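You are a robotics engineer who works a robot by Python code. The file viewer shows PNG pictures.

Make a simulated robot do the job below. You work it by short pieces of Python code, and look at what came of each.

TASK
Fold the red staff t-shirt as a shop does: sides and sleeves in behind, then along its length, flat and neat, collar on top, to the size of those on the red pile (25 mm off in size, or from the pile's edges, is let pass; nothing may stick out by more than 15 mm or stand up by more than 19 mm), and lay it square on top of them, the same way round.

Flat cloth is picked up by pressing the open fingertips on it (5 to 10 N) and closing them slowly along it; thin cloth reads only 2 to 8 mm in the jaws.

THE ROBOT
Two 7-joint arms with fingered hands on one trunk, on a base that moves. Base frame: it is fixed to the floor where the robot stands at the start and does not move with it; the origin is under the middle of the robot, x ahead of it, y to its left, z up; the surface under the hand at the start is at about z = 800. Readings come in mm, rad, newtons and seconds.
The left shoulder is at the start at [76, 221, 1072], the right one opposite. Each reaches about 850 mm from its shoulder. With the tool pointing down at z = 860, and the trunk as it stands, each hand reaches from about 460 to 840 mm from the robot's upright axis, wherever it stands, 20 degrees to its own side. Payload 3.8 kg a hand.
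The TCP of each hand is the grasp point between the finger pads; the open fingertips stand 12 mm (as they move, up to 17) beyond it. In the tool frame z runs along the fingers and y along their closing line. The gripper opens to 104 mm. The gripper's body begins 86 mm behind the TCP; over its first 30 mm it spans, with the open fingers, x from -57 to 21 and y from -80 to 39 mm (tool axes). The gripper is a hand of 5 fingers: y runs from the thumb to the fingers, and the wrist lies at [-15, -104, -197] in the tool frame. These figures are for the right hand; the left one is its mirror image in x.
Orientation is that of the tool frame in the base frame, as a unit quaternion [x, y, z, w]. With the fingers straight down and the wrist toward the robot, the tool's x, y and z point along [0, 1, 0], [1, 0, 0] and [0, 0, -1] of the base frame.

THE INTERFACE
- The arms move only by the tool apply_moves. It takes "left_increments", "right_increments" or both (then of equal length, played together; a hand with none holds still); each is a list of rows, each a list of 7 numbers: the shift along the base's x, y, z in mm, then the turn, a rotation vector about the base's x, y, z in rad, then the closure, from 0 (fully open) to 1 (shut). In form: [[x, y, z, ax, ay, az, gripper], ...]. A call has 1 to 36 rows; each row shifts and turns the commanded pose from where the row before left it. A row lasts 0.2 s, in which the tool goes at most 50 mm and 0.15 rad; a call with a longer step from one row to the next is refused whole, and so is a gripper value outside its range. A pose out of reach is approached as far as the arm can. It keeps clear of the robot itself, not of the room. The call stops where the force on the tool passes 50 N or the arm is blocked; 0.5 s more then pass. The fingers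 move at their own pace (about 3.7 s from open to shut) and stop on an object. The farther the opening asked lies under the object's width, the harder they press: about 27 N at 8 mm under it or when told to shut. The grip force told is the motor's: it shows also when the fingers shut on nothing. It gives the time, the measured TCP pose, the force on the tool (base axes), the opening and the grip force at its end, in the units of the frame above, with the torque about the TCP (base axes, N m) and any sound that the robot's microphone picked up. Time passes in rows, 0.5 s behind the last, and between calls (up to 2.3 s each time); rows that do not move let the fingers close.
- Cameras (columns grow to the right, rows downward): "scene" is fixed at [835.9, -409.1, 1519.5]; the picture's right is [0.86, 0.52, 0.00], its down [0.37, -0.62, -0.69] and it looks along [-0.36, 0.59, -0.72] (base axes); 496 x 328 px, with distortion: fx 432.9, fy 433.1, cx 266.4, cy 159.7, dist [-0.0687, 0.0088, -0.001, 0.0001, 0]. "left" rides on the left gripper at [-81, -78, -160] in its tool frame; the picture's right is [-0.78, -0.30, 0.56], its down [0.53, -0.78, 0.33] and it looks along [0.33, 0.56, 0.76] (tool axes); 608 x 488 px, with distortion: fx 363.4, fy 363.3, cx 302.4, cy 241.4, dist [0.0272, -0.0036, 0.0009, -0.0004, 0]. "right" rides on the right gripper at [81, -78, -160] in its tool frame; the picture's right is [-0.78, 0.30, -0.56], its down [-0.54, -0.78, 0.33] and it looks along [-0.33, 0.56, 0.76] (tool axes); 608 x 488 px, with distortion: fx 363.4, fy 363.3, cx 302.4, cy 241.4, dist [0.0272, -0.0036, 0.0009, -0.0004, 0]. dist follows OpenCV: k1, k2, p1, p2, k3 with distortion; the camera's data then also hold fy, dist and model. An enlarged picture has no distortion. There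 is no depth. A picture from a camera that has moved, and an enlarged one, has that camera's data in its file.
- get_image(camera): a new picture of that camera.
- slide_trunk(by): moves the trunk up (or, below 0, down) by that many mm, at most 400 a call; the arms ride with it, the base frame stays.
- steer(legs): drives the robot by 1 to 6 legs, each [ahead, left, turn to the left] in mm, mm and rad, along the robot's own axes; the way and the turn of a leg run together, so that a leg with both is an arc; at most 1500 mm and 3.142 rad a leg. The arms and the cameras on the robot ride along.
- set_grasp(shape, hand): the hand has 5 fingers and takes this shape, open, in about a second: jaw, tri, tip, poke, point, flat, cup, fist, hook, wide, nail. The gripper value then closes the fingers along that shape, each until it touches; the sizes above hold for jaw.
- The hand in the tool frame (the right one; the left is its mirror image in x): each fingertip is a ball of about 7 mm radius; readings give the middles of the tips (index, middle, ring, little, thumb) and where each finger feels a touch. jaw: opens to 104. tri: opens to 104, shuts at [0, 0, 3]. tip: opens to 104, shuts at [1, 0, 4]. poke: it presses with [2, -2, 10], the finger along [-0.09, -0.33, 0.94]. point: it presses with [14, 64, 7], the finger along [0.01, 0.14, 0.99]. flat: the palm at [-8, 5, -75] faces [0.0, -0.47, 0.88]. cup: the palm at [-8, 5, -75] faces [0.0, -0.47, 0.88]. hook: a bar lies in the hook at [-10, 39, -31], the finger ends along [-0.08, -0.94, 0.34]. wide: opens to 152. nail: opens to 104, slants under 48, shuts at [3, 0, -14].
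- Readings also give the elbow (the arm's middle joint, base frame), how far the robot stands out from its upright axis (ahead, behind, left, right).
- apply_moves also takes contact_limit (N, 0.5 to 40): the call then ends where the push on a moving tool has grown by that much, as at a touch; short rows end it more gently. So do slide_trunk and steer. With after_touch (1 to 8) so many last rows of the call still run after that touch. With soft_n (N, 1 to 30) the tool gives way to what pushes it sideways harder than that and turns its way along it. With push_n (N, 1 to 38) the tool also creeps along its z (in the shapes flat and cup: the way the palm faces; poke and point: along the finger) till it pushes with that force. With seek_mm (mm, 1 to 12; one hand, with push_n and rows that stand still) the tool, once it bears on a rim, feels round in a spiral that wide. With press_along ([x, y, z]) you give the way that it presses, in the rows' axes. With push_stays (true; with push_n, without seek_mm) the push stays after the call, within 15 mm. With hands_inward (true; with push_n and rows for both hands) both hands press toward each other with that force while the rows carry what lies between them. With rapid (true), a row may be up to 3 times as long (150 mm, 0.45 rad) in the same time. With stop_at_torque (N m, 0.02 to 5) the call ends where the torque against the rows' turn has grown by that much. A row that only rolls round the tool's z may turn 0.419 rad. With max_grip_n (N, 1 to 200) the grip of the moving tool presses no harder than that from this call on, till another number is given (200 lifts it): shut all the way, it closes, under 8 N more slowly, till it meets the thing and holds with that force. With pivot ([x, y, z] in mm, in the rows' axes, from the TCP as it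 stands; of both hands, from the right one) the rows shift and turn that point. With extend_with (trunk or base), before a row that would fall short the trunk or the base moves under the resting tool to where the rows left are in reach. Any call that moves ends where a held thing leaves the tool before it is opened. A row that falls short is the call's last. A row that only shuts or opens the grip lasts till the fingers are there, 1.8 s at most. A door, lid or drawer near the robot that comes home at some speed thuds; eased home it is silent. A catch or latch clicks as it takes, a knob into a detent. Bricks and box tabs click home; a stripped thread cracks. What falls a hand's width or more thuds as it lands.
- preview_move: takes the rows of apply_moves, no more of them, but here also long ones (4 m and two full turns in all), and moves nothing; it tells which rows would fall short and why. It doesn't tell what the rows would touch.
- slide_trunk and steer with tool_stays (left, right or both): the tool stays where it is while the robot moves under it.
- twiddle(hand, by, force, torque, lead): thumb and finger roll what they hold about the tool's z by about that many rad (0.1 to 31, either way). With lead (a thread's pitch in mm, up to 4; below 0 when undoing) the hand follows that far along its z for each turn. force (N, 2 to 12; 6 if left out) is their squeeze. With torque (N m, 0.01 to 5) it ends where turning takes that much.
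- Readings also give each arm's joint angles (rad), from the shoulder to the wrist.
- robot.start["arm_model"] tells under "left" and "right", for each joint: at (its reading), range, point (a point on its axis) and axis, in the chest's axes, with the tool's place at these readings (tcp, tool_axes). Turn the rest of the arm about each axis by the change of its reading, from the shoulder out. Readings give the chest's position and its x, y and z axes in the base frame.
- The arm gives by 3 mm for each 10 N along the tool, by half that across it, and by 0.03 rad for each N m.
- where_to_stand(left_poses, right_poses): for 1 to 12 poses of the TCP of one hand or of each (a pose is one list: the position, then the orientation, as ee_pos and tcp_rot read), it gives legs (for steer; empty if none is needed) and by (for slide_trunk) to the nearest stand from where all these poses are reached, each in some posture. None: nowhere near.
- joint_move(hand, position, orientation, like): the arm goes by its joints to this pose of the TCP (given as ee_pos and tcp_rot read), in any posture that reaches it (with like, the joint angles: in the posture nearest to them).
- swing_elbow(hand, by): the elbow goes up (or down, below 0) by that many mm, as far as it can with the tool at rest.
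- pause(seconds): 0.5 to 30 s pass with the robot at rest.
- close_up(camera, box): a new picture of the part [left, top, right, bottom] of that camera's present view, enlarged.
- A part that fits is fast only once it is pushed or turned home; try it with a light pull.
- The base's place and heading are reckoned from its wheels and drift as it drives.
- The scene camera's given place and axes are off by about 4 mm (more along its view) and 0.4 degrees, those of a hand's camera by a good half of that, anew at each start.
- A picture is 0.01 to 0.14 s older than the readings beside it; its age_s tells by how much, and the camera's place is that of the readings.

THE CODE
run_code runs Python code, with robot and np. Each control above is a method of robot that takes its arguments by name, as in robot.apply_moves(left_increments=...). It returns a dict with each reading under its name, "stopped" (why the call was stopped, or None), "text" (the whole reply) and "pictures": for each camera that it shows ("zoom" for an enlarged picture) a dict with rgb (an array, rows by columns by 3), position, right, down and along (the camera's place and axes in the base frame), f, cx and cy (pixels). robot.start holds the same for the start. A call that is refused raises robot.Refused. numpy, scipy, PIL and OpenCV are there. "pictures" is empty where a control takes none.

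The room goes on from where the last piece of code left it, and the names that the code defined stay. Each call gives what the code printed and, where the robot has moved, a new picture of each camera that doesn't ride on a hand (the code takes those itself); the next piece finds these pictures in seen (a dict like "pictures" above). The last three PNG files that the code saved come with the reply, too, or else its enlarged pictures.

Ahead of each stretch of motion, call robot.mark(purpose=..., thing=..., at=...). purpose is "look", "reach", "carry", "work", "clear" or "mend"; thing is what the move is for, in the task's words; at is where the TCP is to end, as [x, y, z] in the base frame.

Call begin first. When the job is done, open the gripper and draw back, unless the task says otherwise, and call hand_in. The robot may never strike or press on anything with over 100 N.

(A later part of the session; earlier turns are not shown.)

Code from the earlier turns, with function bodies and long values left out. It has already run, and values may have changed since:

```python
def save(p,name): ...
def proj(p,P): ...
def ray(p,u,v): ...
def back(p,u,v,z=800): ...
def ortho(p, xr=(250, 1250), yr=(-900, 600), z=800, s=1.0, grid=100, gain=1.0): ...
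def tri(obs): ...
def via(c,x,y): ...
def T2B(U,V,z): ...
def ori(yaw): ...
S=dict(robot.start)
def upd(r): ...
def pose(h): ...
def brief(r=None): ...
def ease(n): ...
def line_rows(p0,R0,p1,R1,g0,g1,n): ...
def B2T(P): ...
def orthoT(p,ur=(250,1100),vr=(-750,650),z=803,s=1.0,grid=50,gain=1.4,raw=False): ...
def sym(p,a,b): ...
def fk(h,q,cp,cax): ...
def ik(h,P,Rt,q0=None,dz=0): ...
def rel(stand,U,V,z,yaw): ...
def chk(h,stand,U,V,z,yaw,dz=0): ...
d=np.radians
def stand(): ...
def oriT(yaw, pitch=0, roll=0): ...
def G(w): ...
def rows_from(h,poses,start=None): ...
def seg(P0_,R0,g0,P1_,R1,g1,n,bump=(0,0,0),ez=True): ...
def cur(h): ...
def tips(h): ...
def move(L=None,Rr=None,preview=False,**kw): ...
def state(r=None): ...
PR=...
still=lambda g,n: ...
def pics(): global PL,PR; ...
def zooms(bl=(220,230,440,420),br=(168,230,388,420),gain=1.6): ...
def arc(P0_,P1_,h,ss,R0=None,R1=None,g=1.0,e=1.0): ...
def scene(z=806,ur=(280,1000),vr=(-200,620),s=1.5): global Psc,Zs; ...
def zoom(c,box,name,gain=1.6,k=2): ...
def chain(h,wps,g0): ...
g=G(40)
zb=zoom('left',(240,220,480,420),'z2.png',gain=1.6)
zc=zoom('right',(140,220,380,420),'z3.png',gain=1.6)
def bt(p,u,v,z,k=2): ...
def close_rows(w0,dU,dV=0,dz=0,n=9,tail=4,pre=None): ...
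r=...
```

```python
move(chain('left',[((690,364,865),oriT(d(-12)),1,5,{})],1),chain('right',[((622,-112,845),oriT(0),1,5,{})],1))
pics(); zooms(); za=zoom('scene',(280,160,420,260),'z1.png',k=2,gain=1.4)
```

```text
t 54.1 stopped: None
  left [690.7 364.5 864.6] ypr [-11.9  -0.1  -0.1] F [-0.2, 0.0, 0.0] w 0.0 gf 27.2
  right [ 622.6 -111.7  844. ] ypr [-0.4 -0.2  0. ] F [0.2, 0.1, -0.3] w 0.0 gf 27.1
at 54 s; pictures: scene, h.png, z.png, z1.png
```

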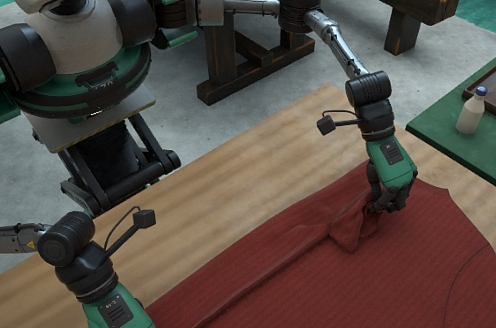

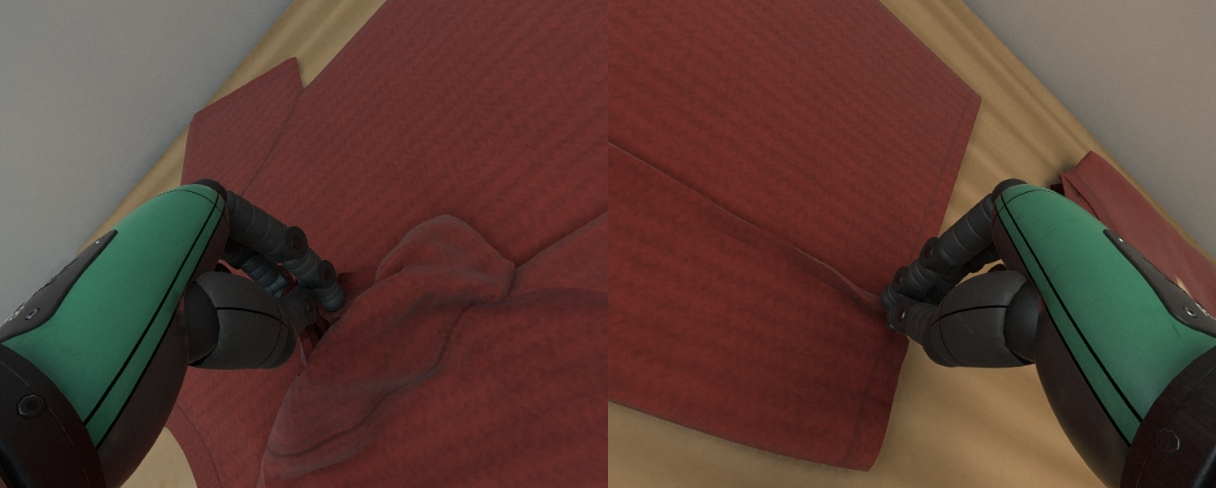

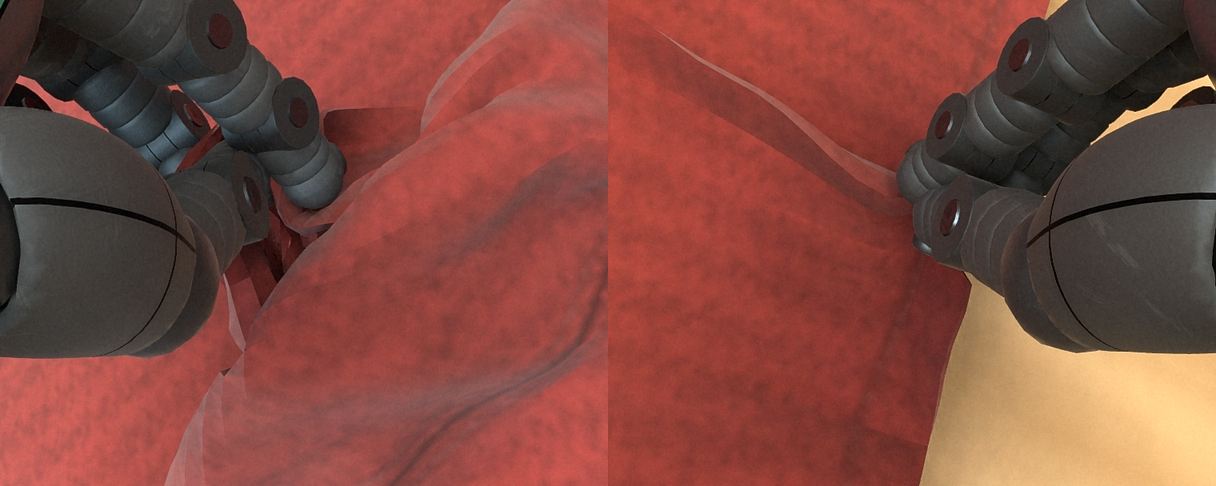

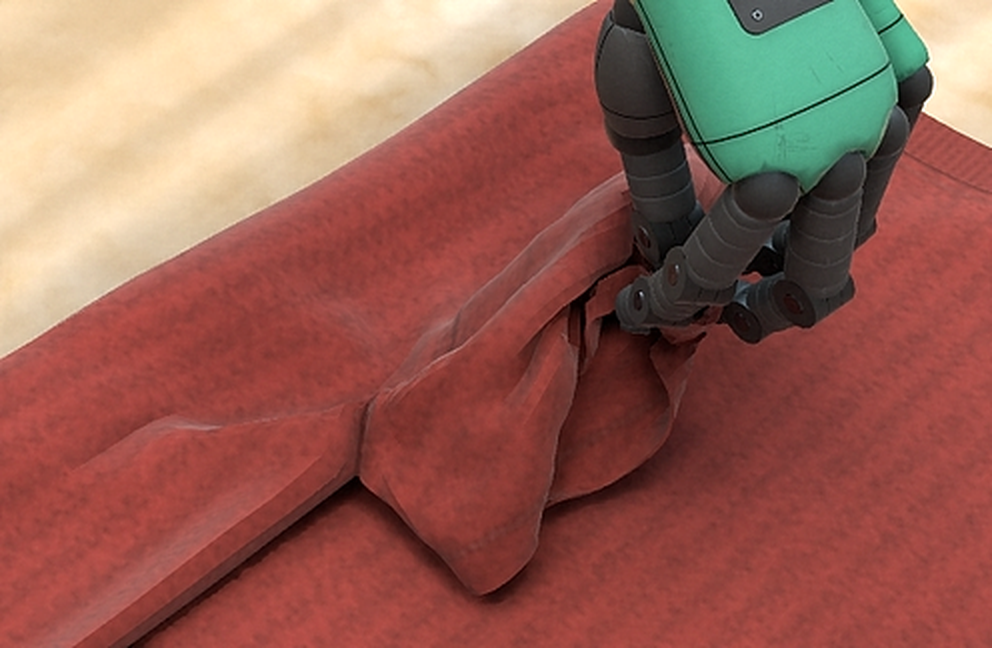

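```python
def arc2(h,P1,R1,n,bump):
    p,Rr=cur(h); return seg(p,Rr,1,P1,R1,1,n,bump=bump)
L=arc2('left',(510,376,1015),oriT(0),14,(22,0,22)); Rr_=arc2('right',(510,-118,905),oriT(0),14,(8,0,12))
print(move(L,Rr_,preview=True))
move(L,Rr_); pics(); scene()
```

```text
every row is in reach
t 57.4 stopped: None
  left [ 509.   375.6 1014.7] ypr [0.3 0.3 0.1] F [-0.1, -0.4, -0.5] w 0.0 gf 26.9
  right [ 509.4 -117.9  905.6] ypr [ 0.2  0.2 -0. ] F [0.8, 0.2, -0.5] w 0.0 gf 27.4
at 58 s; pictures: scene, h.png, s.png, o.png
```

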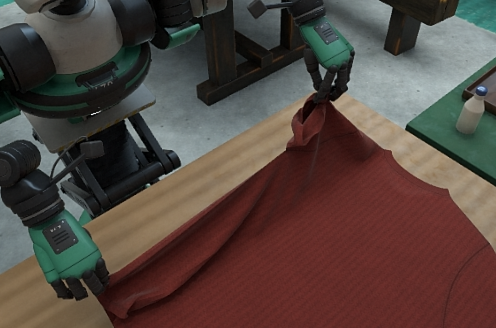

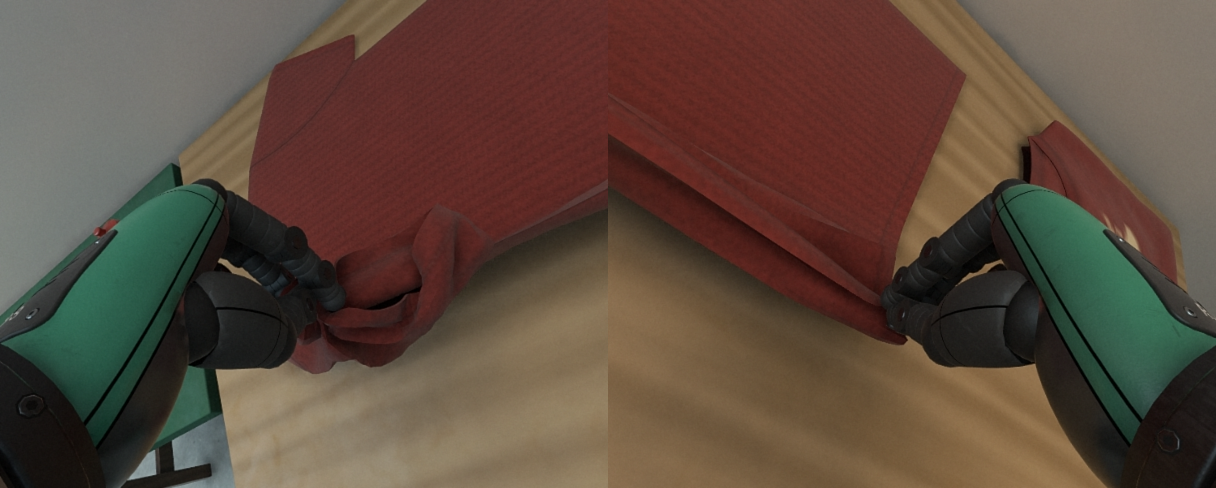

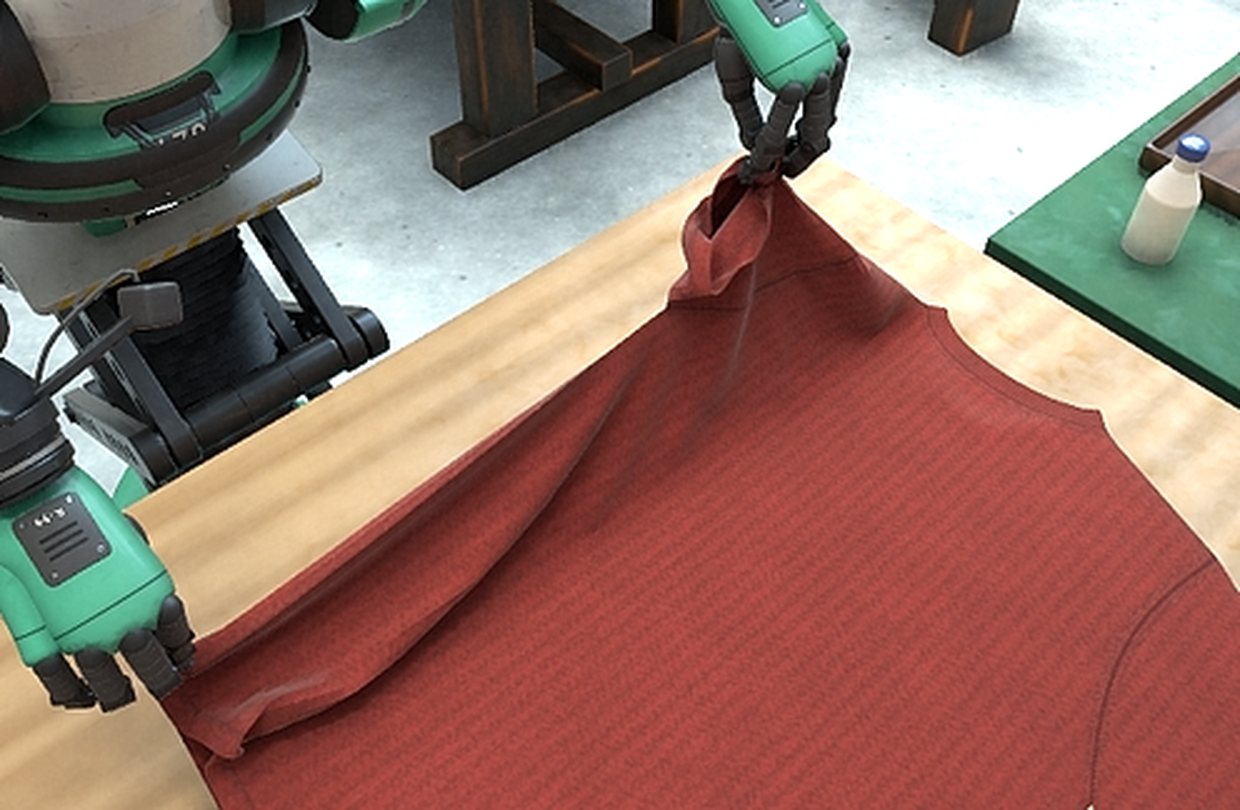

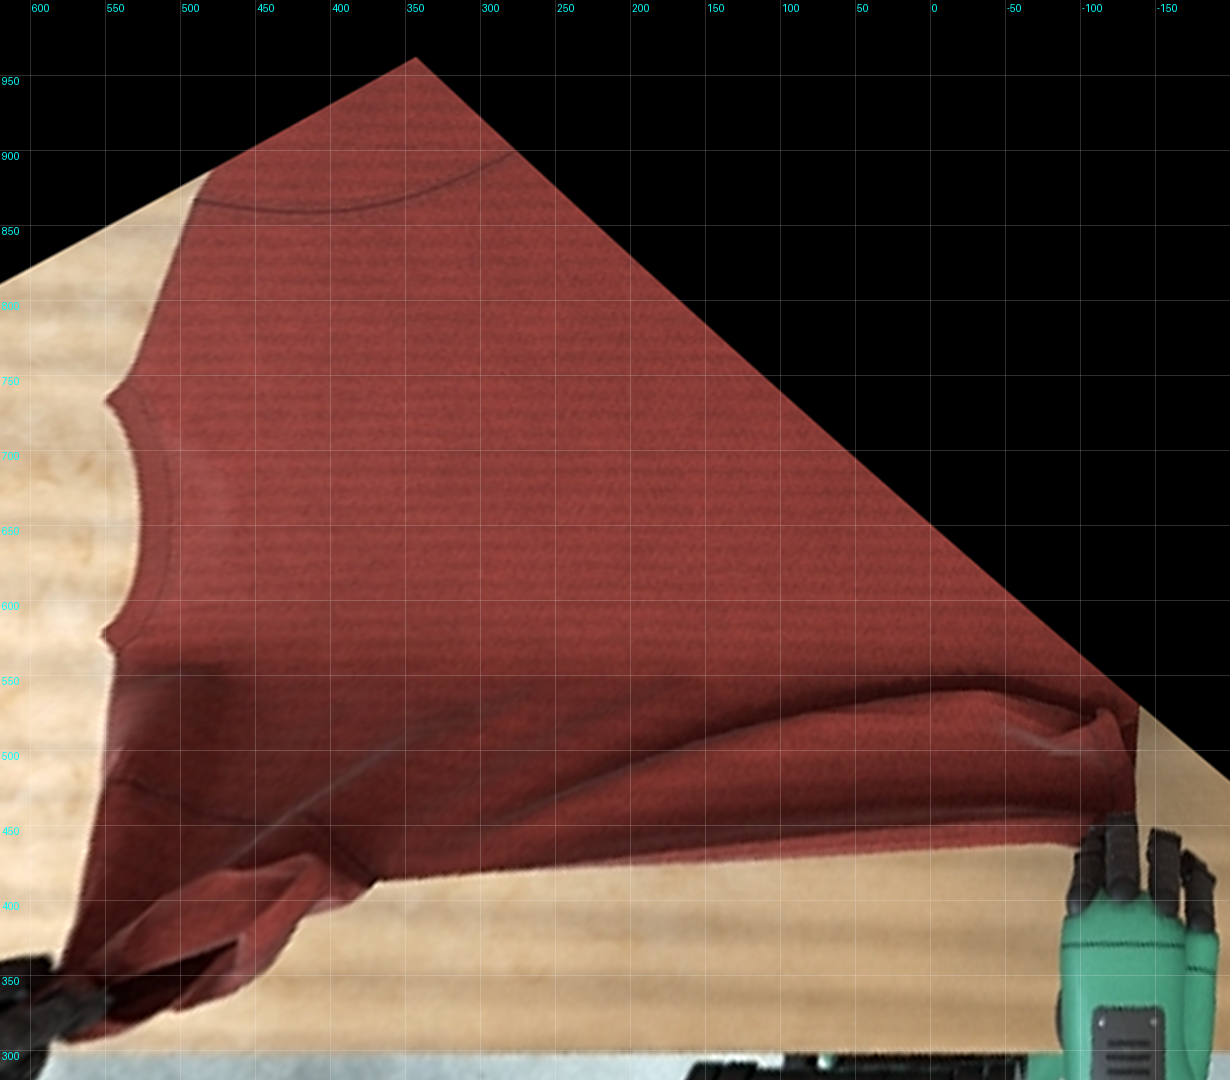

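```python
za=zoom('scene',(260,70,400,175),'z1.png',k=3,gain=1.6)
zd=zoom('scene',(80,240,200,328),'z2.png',k=3,gain=1.8)
zooms(bl=(260,190,520,400),br=(130,200,340,370),gain=1.9)
```

```text
at 58 s; pictures: z1.png, z2.png, z.png
```

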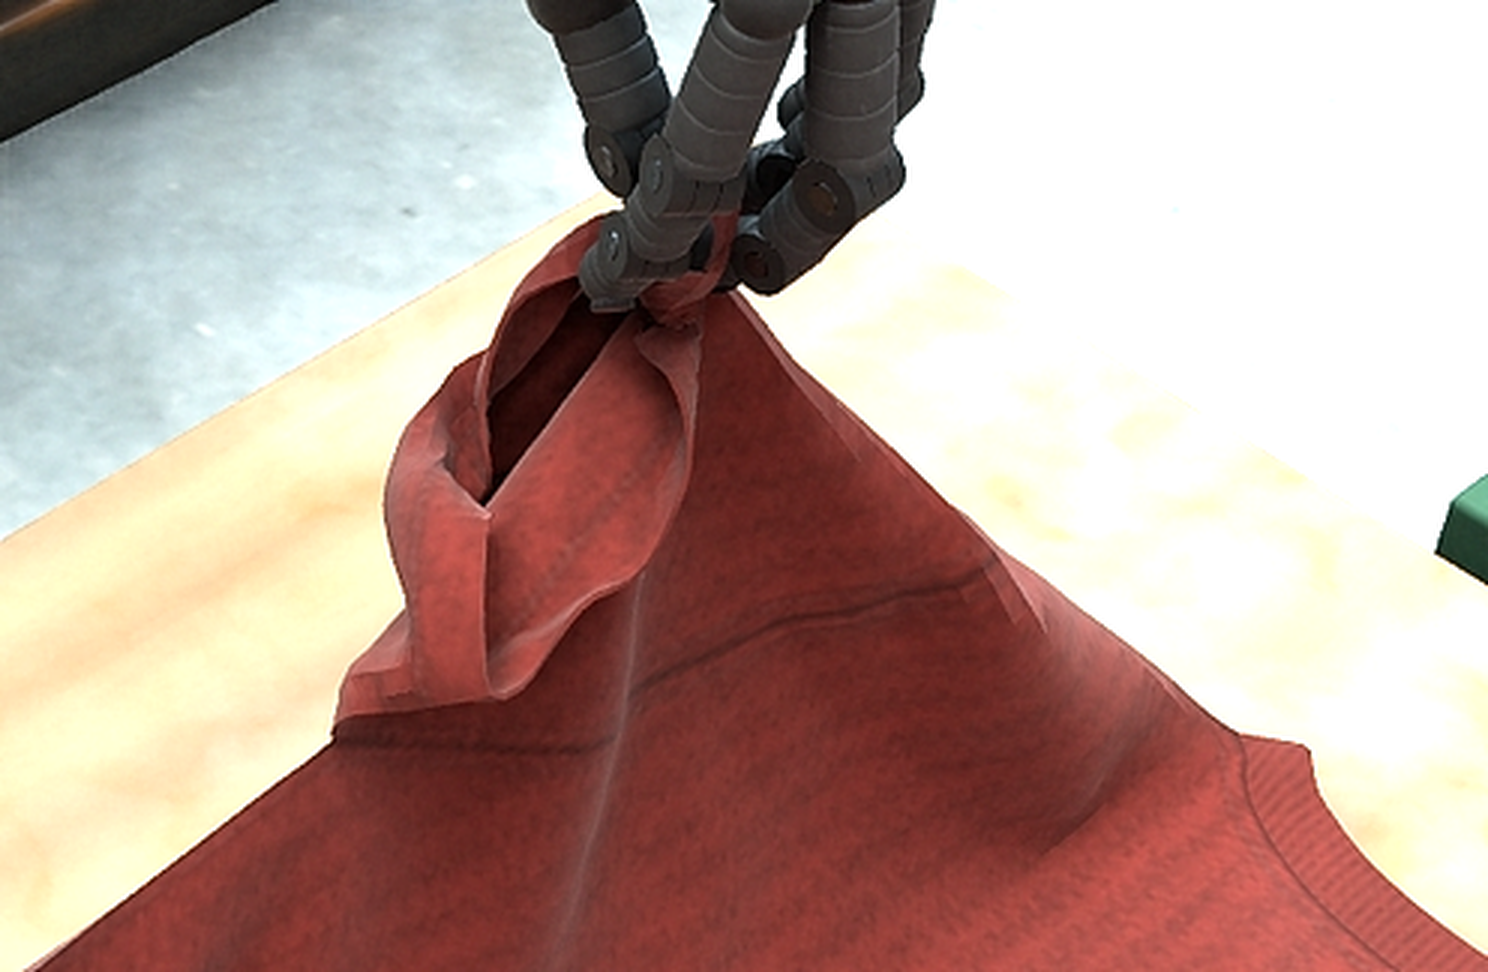

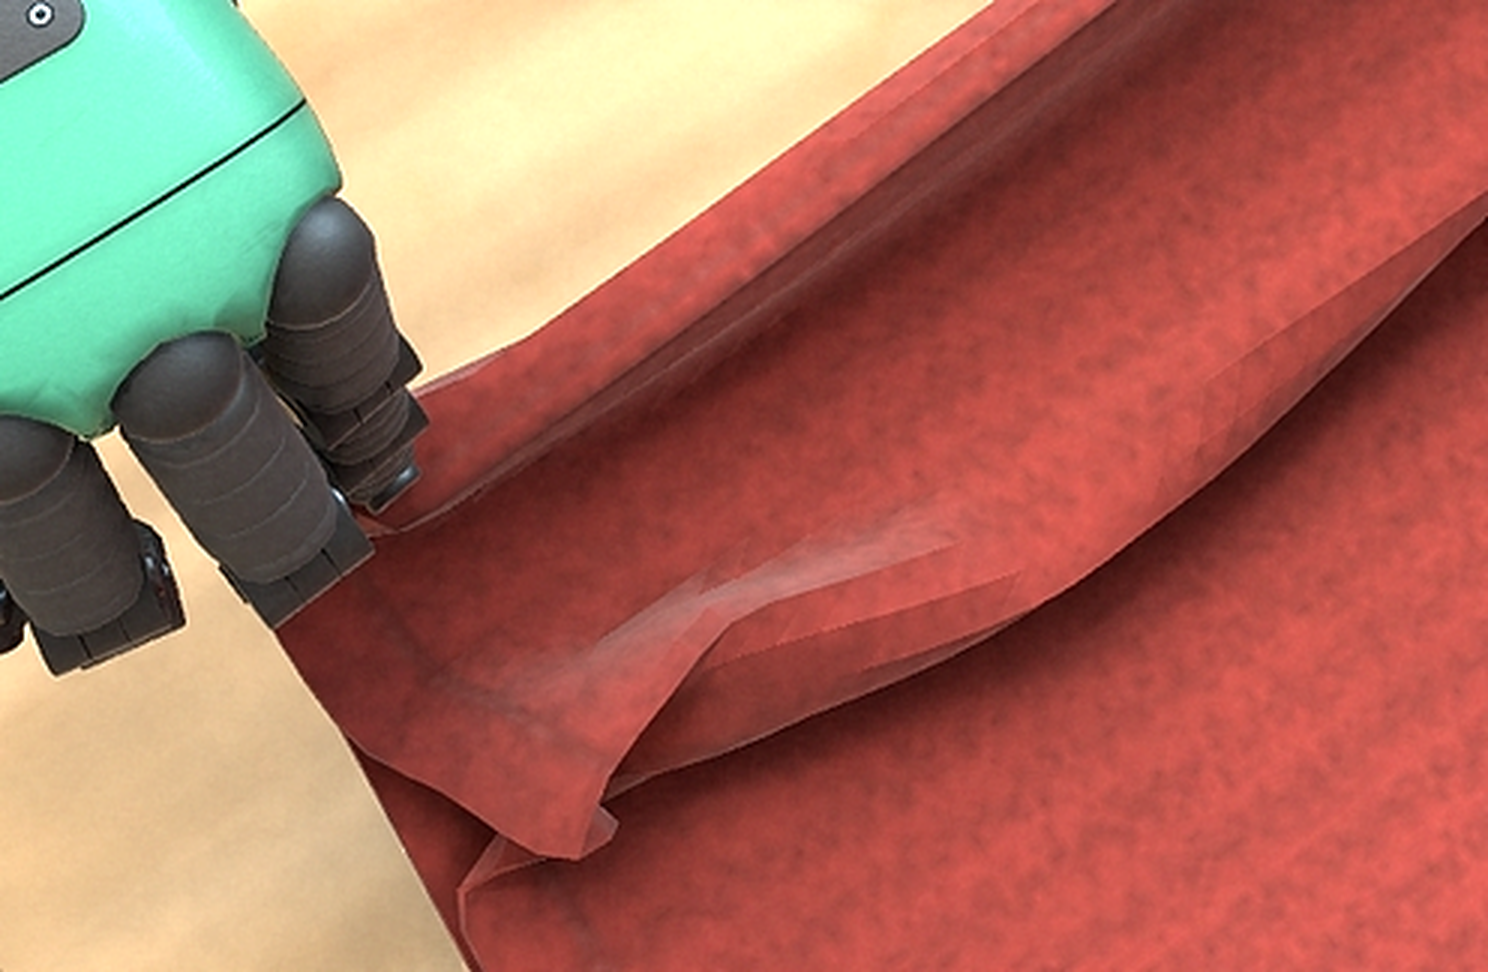

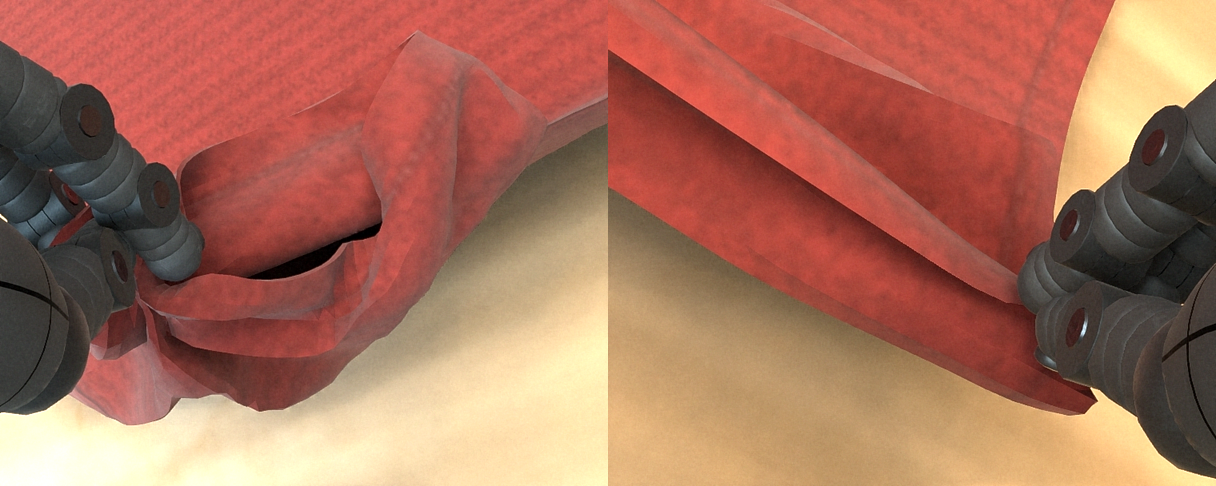

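```python
for dz,u0 in[(150,-70),(150,-100),(100,-100),(0,-170)]:
    st=(u0,93,0); print(dz,u0)
    for a in[('left',268,376,822,0),('left',250,385,800,0),('left',270,385,812,d(-57)),('left',380,376,980,0),('left',470,376,1020,0),('left',690,376,822,0),('right',382,-118,820,0),('right',580,-118,820,0)]:
        print('  ',chk(a[0],st,*a[1:],dz=dz))
```

```text
150 -70
   left rel [338. 283. 822.] err 0.0 q [ 1.41  1.65 -2.08  2.45  0.04 -0.81  1.5 ] margin 0.06(j4) elbow [  72.  514. 1208.]
   left rel [320. 292. 800.] err 0.0 q [ 1.37  1.65 -2.14  2.41 -0.11 -0.77  1.6 ] margin 0.10(j4) elbow [  69.  514. 1207.]
   left rel [340. 292. 812.] err 0.0 q [ 1.59  1.68 -2.1   2.15  1.73 -0.41 -0.88] margin 0.36(j4) elbow [  66.  514. 1209.]
   left rel [450. 283. 980.] err 0.0 q [ 1.74  1.59 -1.67  2.39  0.92 -1.05  0.98] margin 0.12(j4) elbow [ 100.  514. 1217.]
   left rel [ 540.  283. 1020.] err 0.0 q [ 1.78  1.33 -1.56  2.07  1.09 -1.1   0.86] margin 0.44(j4) elbow [ 174.  498. 1220.]
   left rel [760. 283. 822.] err 0.0 q [ 1.44  0.34 -1.43  0.42  1.34 -0.62  0.12] margin 0.38(j4) elbow [ 343.  292. 1123.]
   right rel [ 452. -211.  820.] err 0.0 q [ 1.06  1.2  -1.46  2.18  0.33 -1.02  1.35] margin 0.33(j4) elbow [ 176. -482. 1133.]
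   right rel [ 650. -211.  820.] err 0.0 q [ 1.23  0.74 -1.33  1.4   0.68 -0.87  0.88] margin 1.11(j4) elbow [ 277. -397. 1100.]
150 -100
   left rel [368. 283. 822.] err 0.0 q [ 1.41  1.58 -2.    2.38  0.14 -0.81  1.47] margin 0.13(j4) elbow [  93.  513. 1201.]
   left rel [350. 292. 800.] err 0.0 q [ 1.37  1.59 -2.06  2.35  0.01 -0.77  1.56] margin 0.16(j4) elbow [  89.  514. 1201.]
   left rel [370. 292. 812.] err 0.0 q [ 1.5   1.59 -1.97  2.07  1.79 -0.43 -0.88] margin 0.44(j4) elbow [  92.  514. 1205.]
   left rel [480. 283. 980.] err 0.0 q [ 1.73  1.5  -1.65  2.29  0.95 -1.04  0.97] margin 0.23(j4) elbow [ 127.  510. 1216.]
   left rel [ 570.  283. 1020.] err 0.0 q [ 1.77  1.25 -1.55  1.95  1.1  -1.09  0.82] margin 0.56(j4) elbow [ 197.  489. 1219.]
   left rel [790. 283. 822.] err 19.3 q [ 1.44  0.21 -1.24  0.19  1.27 -0.56 -0.03] margin 0.16(j4) elbow [ 351.  255. 1126.]
   right rel [ 482. -211.  820.] err 0.0 q [ 1.07  1.14 -1.42  2.09  0.39 -1.    1.29] margin 0.43(j4) elbow [ 190. -474. 1126.]
   right rel [ 680. -211.  820.] err 0.0 q [ 1.27  0.65 -1.32  1.24  0.74 -0.84  0.79] margin 1.05(j2) elbow [ 294. -375. 1100.]
100 -100
   left rel [368. 283. 822.] err 4.0 q [ 1.26  1.69 -1.7   2.48  0.36 -0.83  1.31] margin 0.03(j4) elbow [  70.  515. 1171.]
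   left rel [350. 292. 800.] err 0.2 q [ 1.49  1.73 -2.04  2.48  0.21 -0.79  1.35] margin 0.03(j4) elbow [  52.  514. 1166.]
   left rel [370. 292. 812.] err 0.0 q [ 1.68  1.7  -2.    2.18  1.75 -0.58 -0.8 ] margin 0.34(j4) elbow [  62.  514. 1161.]
   left rel [480. 283. 980.] err 0.0 q [ 1.82  1.51 -1.57  2.3   1.09 -1.15  0.9 ] margin 0.22(j4) elbow [ 124.  511. 1173.]
   left rel [ 570.  283. 1020.] err 0.0 q [ 1.84  1.24 -1.49  1.94  1.19 -1.2   0.77] margin 0.57(j4) elbow [ 199.  488. 1179.]
   left rel [790. 283. 822.] err 7.9 q [ 1.53  0.22 -1.32  0.19  1.36 -0.67 -0.05] margin 0.16(j4) elbow [ 358.  257. 1099.]
   right rel [ 482. -211.  820.] err 0.0 q [ 1.18  1.2  -1.41  2.19  0.52 -1.07  1.24] margin 0.33(j4) elbow [ 187. -482. 1098.]
   right rel [ 680. -211.  820.] err 0.0 q [ 1.33  0.7  -1.31  1.34  0.8  -0.94  0.78] margin 1.07(j6) elbow [ 294. -388. 1070.]
0 -170
   left rel [438. 283. 822.] err 0.0 q [ 1.73  1.62 -1.7   2.43  0.88 -1.03  1.  ] margin 0.09(j4) elbow [  90.  514. 1067.]
   left rel [420. 292. 800.] err 0.0 q [ 1.69  1.69 -1.76  2.46  0.8  -0.96  1.01] margin 0.05(j4) elbow [  70.  515. 1067.]
   left rel [440. 292. 812.] err 0.0 q [ 1.75  1.6  -1.71  2.08  1.87 -0.86 -0.68] margin 0.43(j4) elbow [  97.  514. 1067.]
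   left rel [550. 283. 980.] err 0.0 q [ 1.94  1.26 -1.41  1.97  1.29 -1.33  0.74] margin 0.54(j4) elbow [ 192.  490. 1092.]
   left rel [ 640.  283. 1020.] err 0.0 q [ 1.97  0.97 -1.38  1.53  1.31 -1.35  0.57] margin 0.66(j6) elbow [ 262.  445. 1109.]
   left rel [860. 283. 822.] err 47.1 q [ 1.64  0.19 -0.98  0.19  0.99 -0.72 -0.01] margin 0.16(j4) elbow [ 366.  253. 1041.]
   right rel [ 552. -211.  820.] err 0.0 q [ 1.39  1.1  -1.27  2.04  0.84 -1.21  1.01] margin 0.47(j4) elbow [ 224. -468. 1017.]
   right rel [ 750. -211.  820.] err 0.0 q [ 1.55  0.52 -1.26  1.    0.98 -1.03  0.53] margin 0.92(j2) elbow [ 337. -341. 1015.]
at 58 s; pictures: none, as the robot has not moved
```

```python
robot.mark(purpose='mend',thing='lay the near flap back out flat',at=list(T2B(272,376,820)))
r=upd(robot.steer(legs=[[-190,0,0]],tool_stays='both')); state(r); print(stand())
L=arc2('left',(305,376,835),oriT(0),14,(-22,0,22)); Rr_=arc2('right',(418,-118,826),oriT(0),14,(-10,0,12))
L+=seg(L[-1][0],oriT(0),1,(272,376,820),oriT(0),1,4); Rr_+=seg(Rr_[-1][0],oriT(0),1,(386,-118,818),oriT(0),1,4)
pv=move(L,Rr_,preview=True); print(pv)
if pv.startswith('every'):
    move(L,Rr_); pics(); scene(ur=(200,950))
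```

```text
t 62.9 stopped: None
  left [ 507.3  376.8 1014.7] ypr [0.3 0.4 0. ] F [-0.1, -0.5, -0.3] w 0.0 gf 26.9
  right [ 507.3 -117.1  905.4] ypr [ 0.2  0.1 -0.3] F [0.8, 0.5, -0.6] w 0.0 gf 26.9
(np.float64(-175.63743628013296), np.float64(90.62417435178232), np.float64(-0.005312710152986677))
every row is in reach
t 67.0 stopped: None
  left [271.7 375.9 820.4] ypr [-0.1  0.   0. ] F [0.4, -0.5, 0.6] w 0.0 gf 27.5
  right [ 385.8 -118.   818. ] ypr [ 0.3 -0.  -0.3] F [0.8, 0.3, -0.1] w 0.0 gf 27.3
at 67 s; pictures: scene, h.png, s.png, o.png
```

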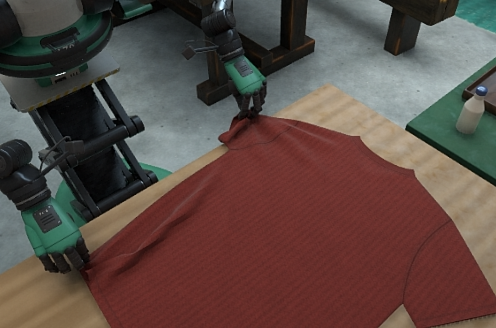

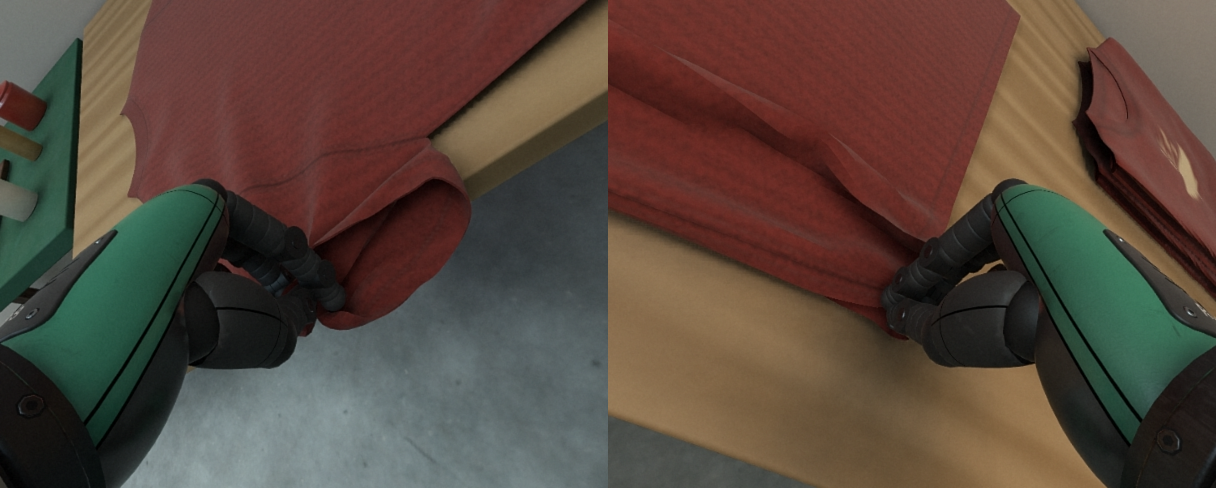

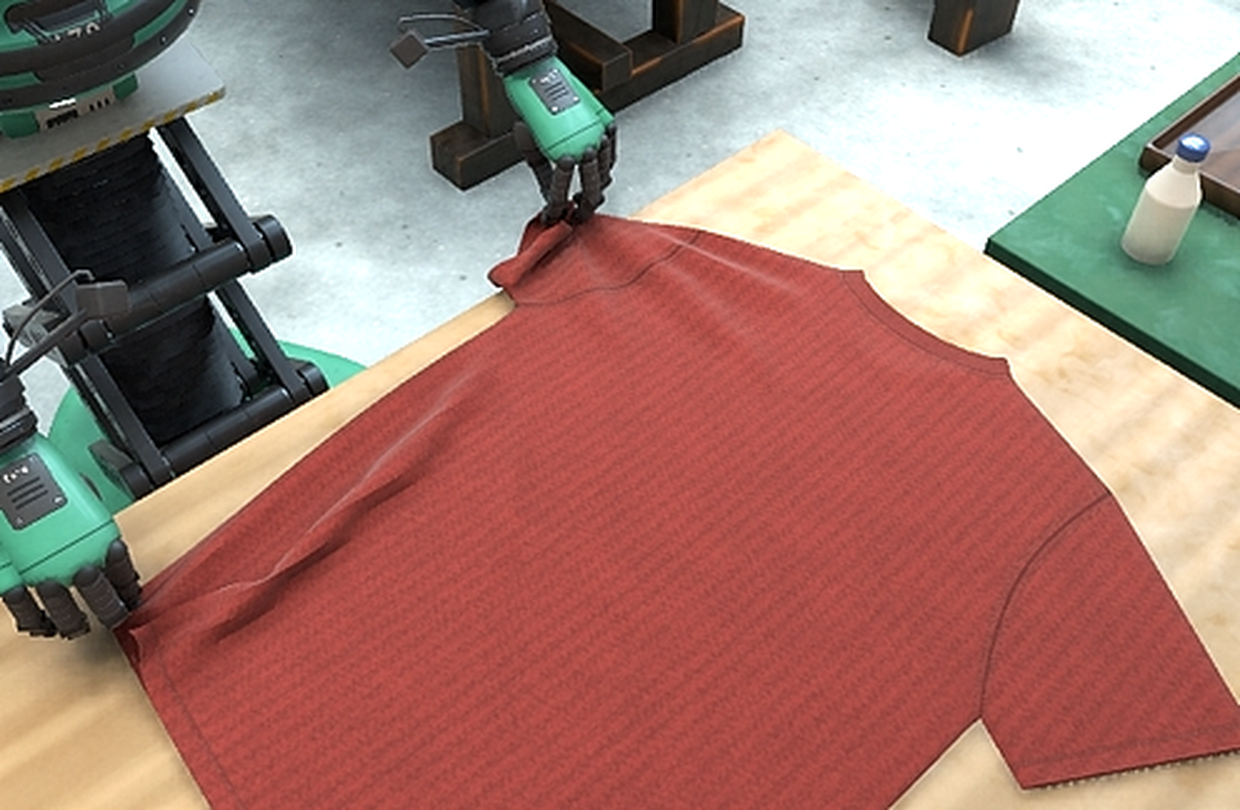

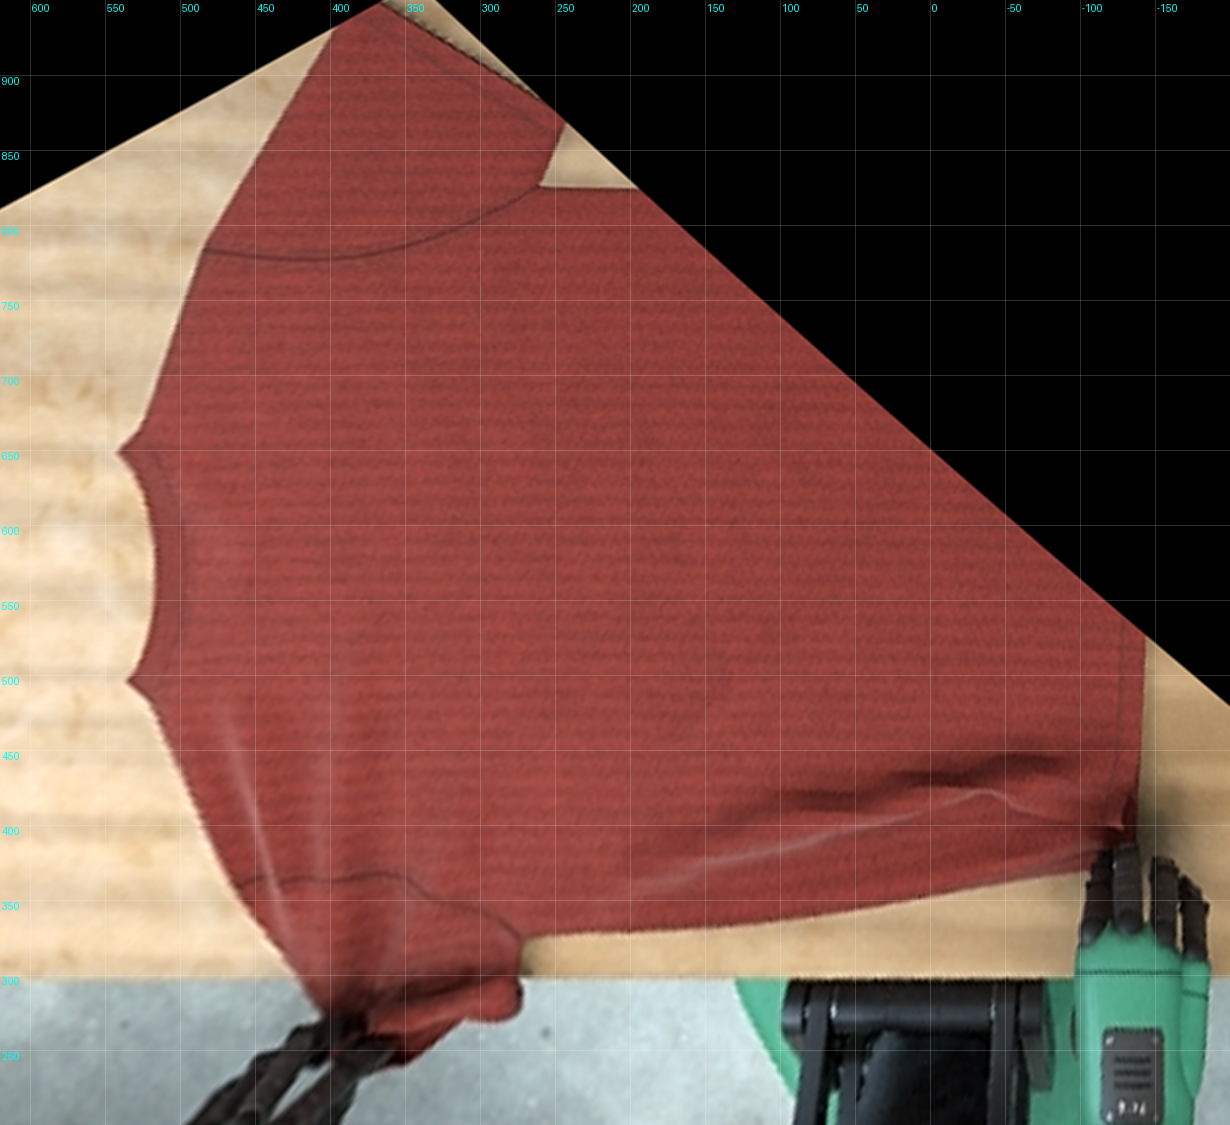

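```python
def hemfar():
    return np.round(B2T(back(PR,1019-608,15,803)),1)
print(hemfar())
pl,Rl=cur('left')
move(None,chain('right',[((340,-120,818),oriT(0),1,5,{})],1)); pics(); scene(ur=(200,950))
orthoT(PR,ur=(250,900),vr=(-250,200),z=803,s=1.6).save('o2.png')
```

```text
[ 806.6 -140.9  803. ]
t 68.5 stopped: None
  left [272.  376.1 820.6] ypr [-0.1  0.1  0.1] F [0.1, -0.3, 0.3] w 0.0 gf 26.9
  right [ 339.9 -120.5  818.4] ypr [-0.2 -0.2  0.4] F [1.2, 0.7, -0.1] w 0.0 gf 27.6
at 69 s; pictures: scene, s.png, o.png, o2.png
```

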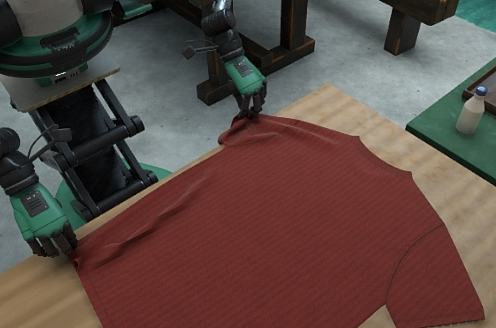

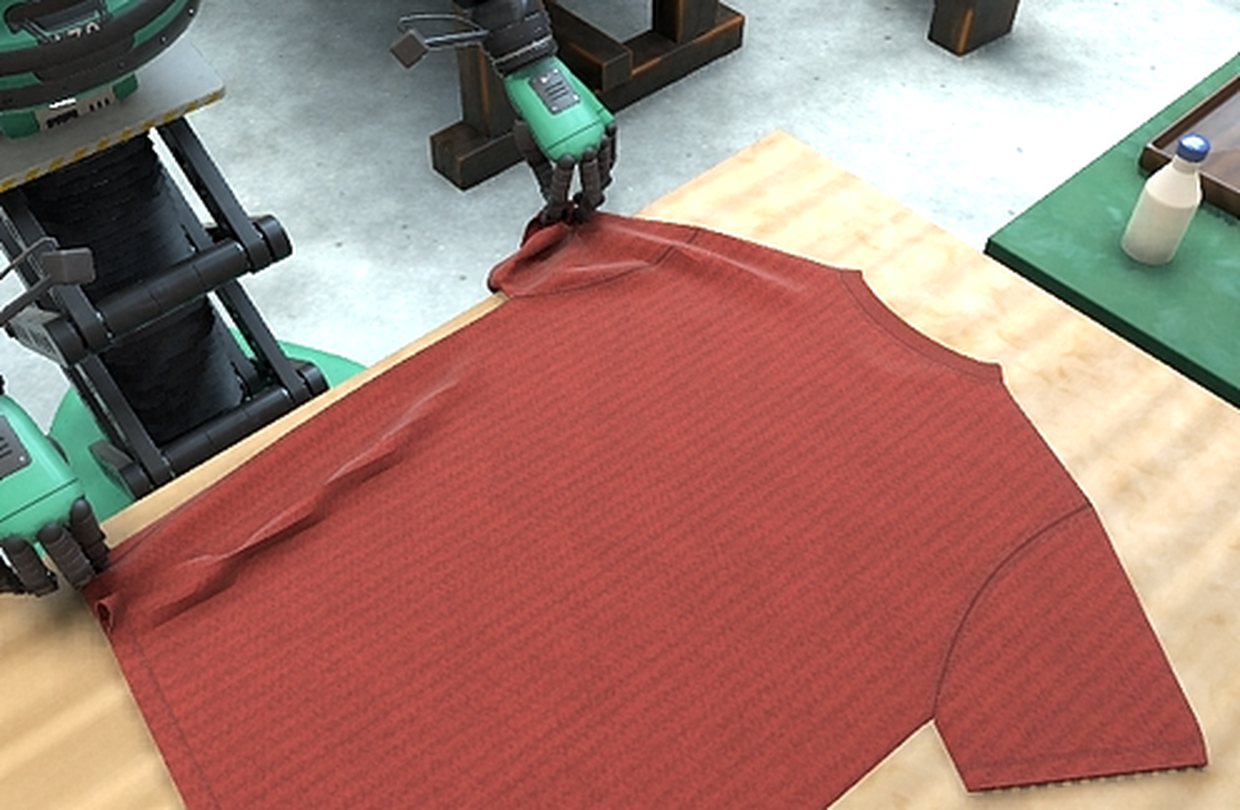

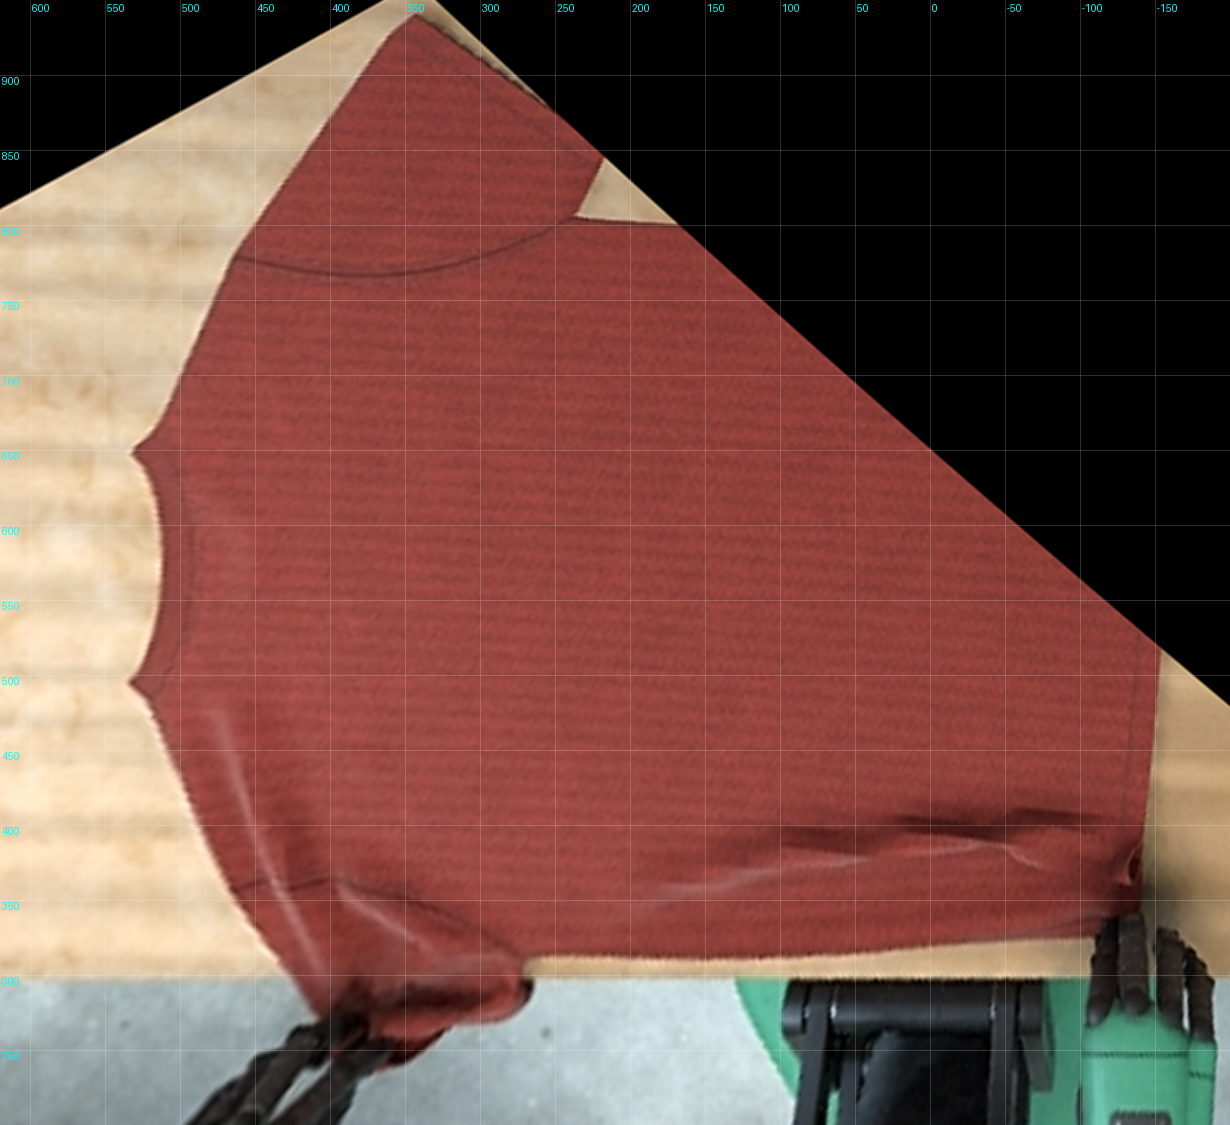

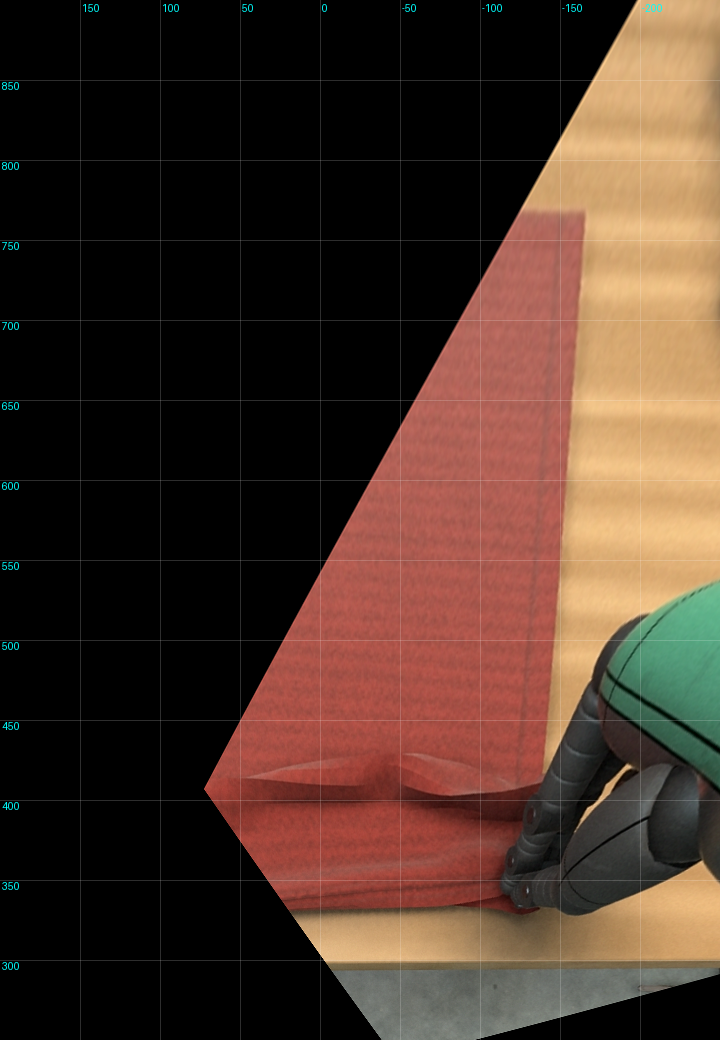

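```python
g=G(34)
L=chain('left',[((256,376,820),oriT(0),g,7),((240,374,835),oriT(0),g,3),((250,370,890),oriT(0),g,4)],1)
Rr_=chain('right',[((326,-120,820),oriT(0),g,7),((318,-120,835),oriT(0),g,3),((325,-115,885),oriT(0),g,4)],1)
pv=move(L,Rr_,preview=True); print(pv)
if pv.startswith('every'):
    robot.mark(purpose='mend',thing='let go of the near flap to take it anew',at=list(T2B(250,370,890)))
    move(L,Rr_); pics(); scene(ur=(200,950))
```

```text
every row is in reach
t 71.9 stopped: None
  left [249.5 370.5 889.3] ypr [ 0.2  0.1 -0.1] F [-0.3, -0.2, 0.1] w 34.9 gf 0.1
  right [ 324.7 -113.9  883.8] ypr [-0.2  0.2  0.1] F [0.6, 0.5, -1.0] w 34.2 gf 0.0
at 73 s; pictures: scene, h.png, s.png, o.png
```

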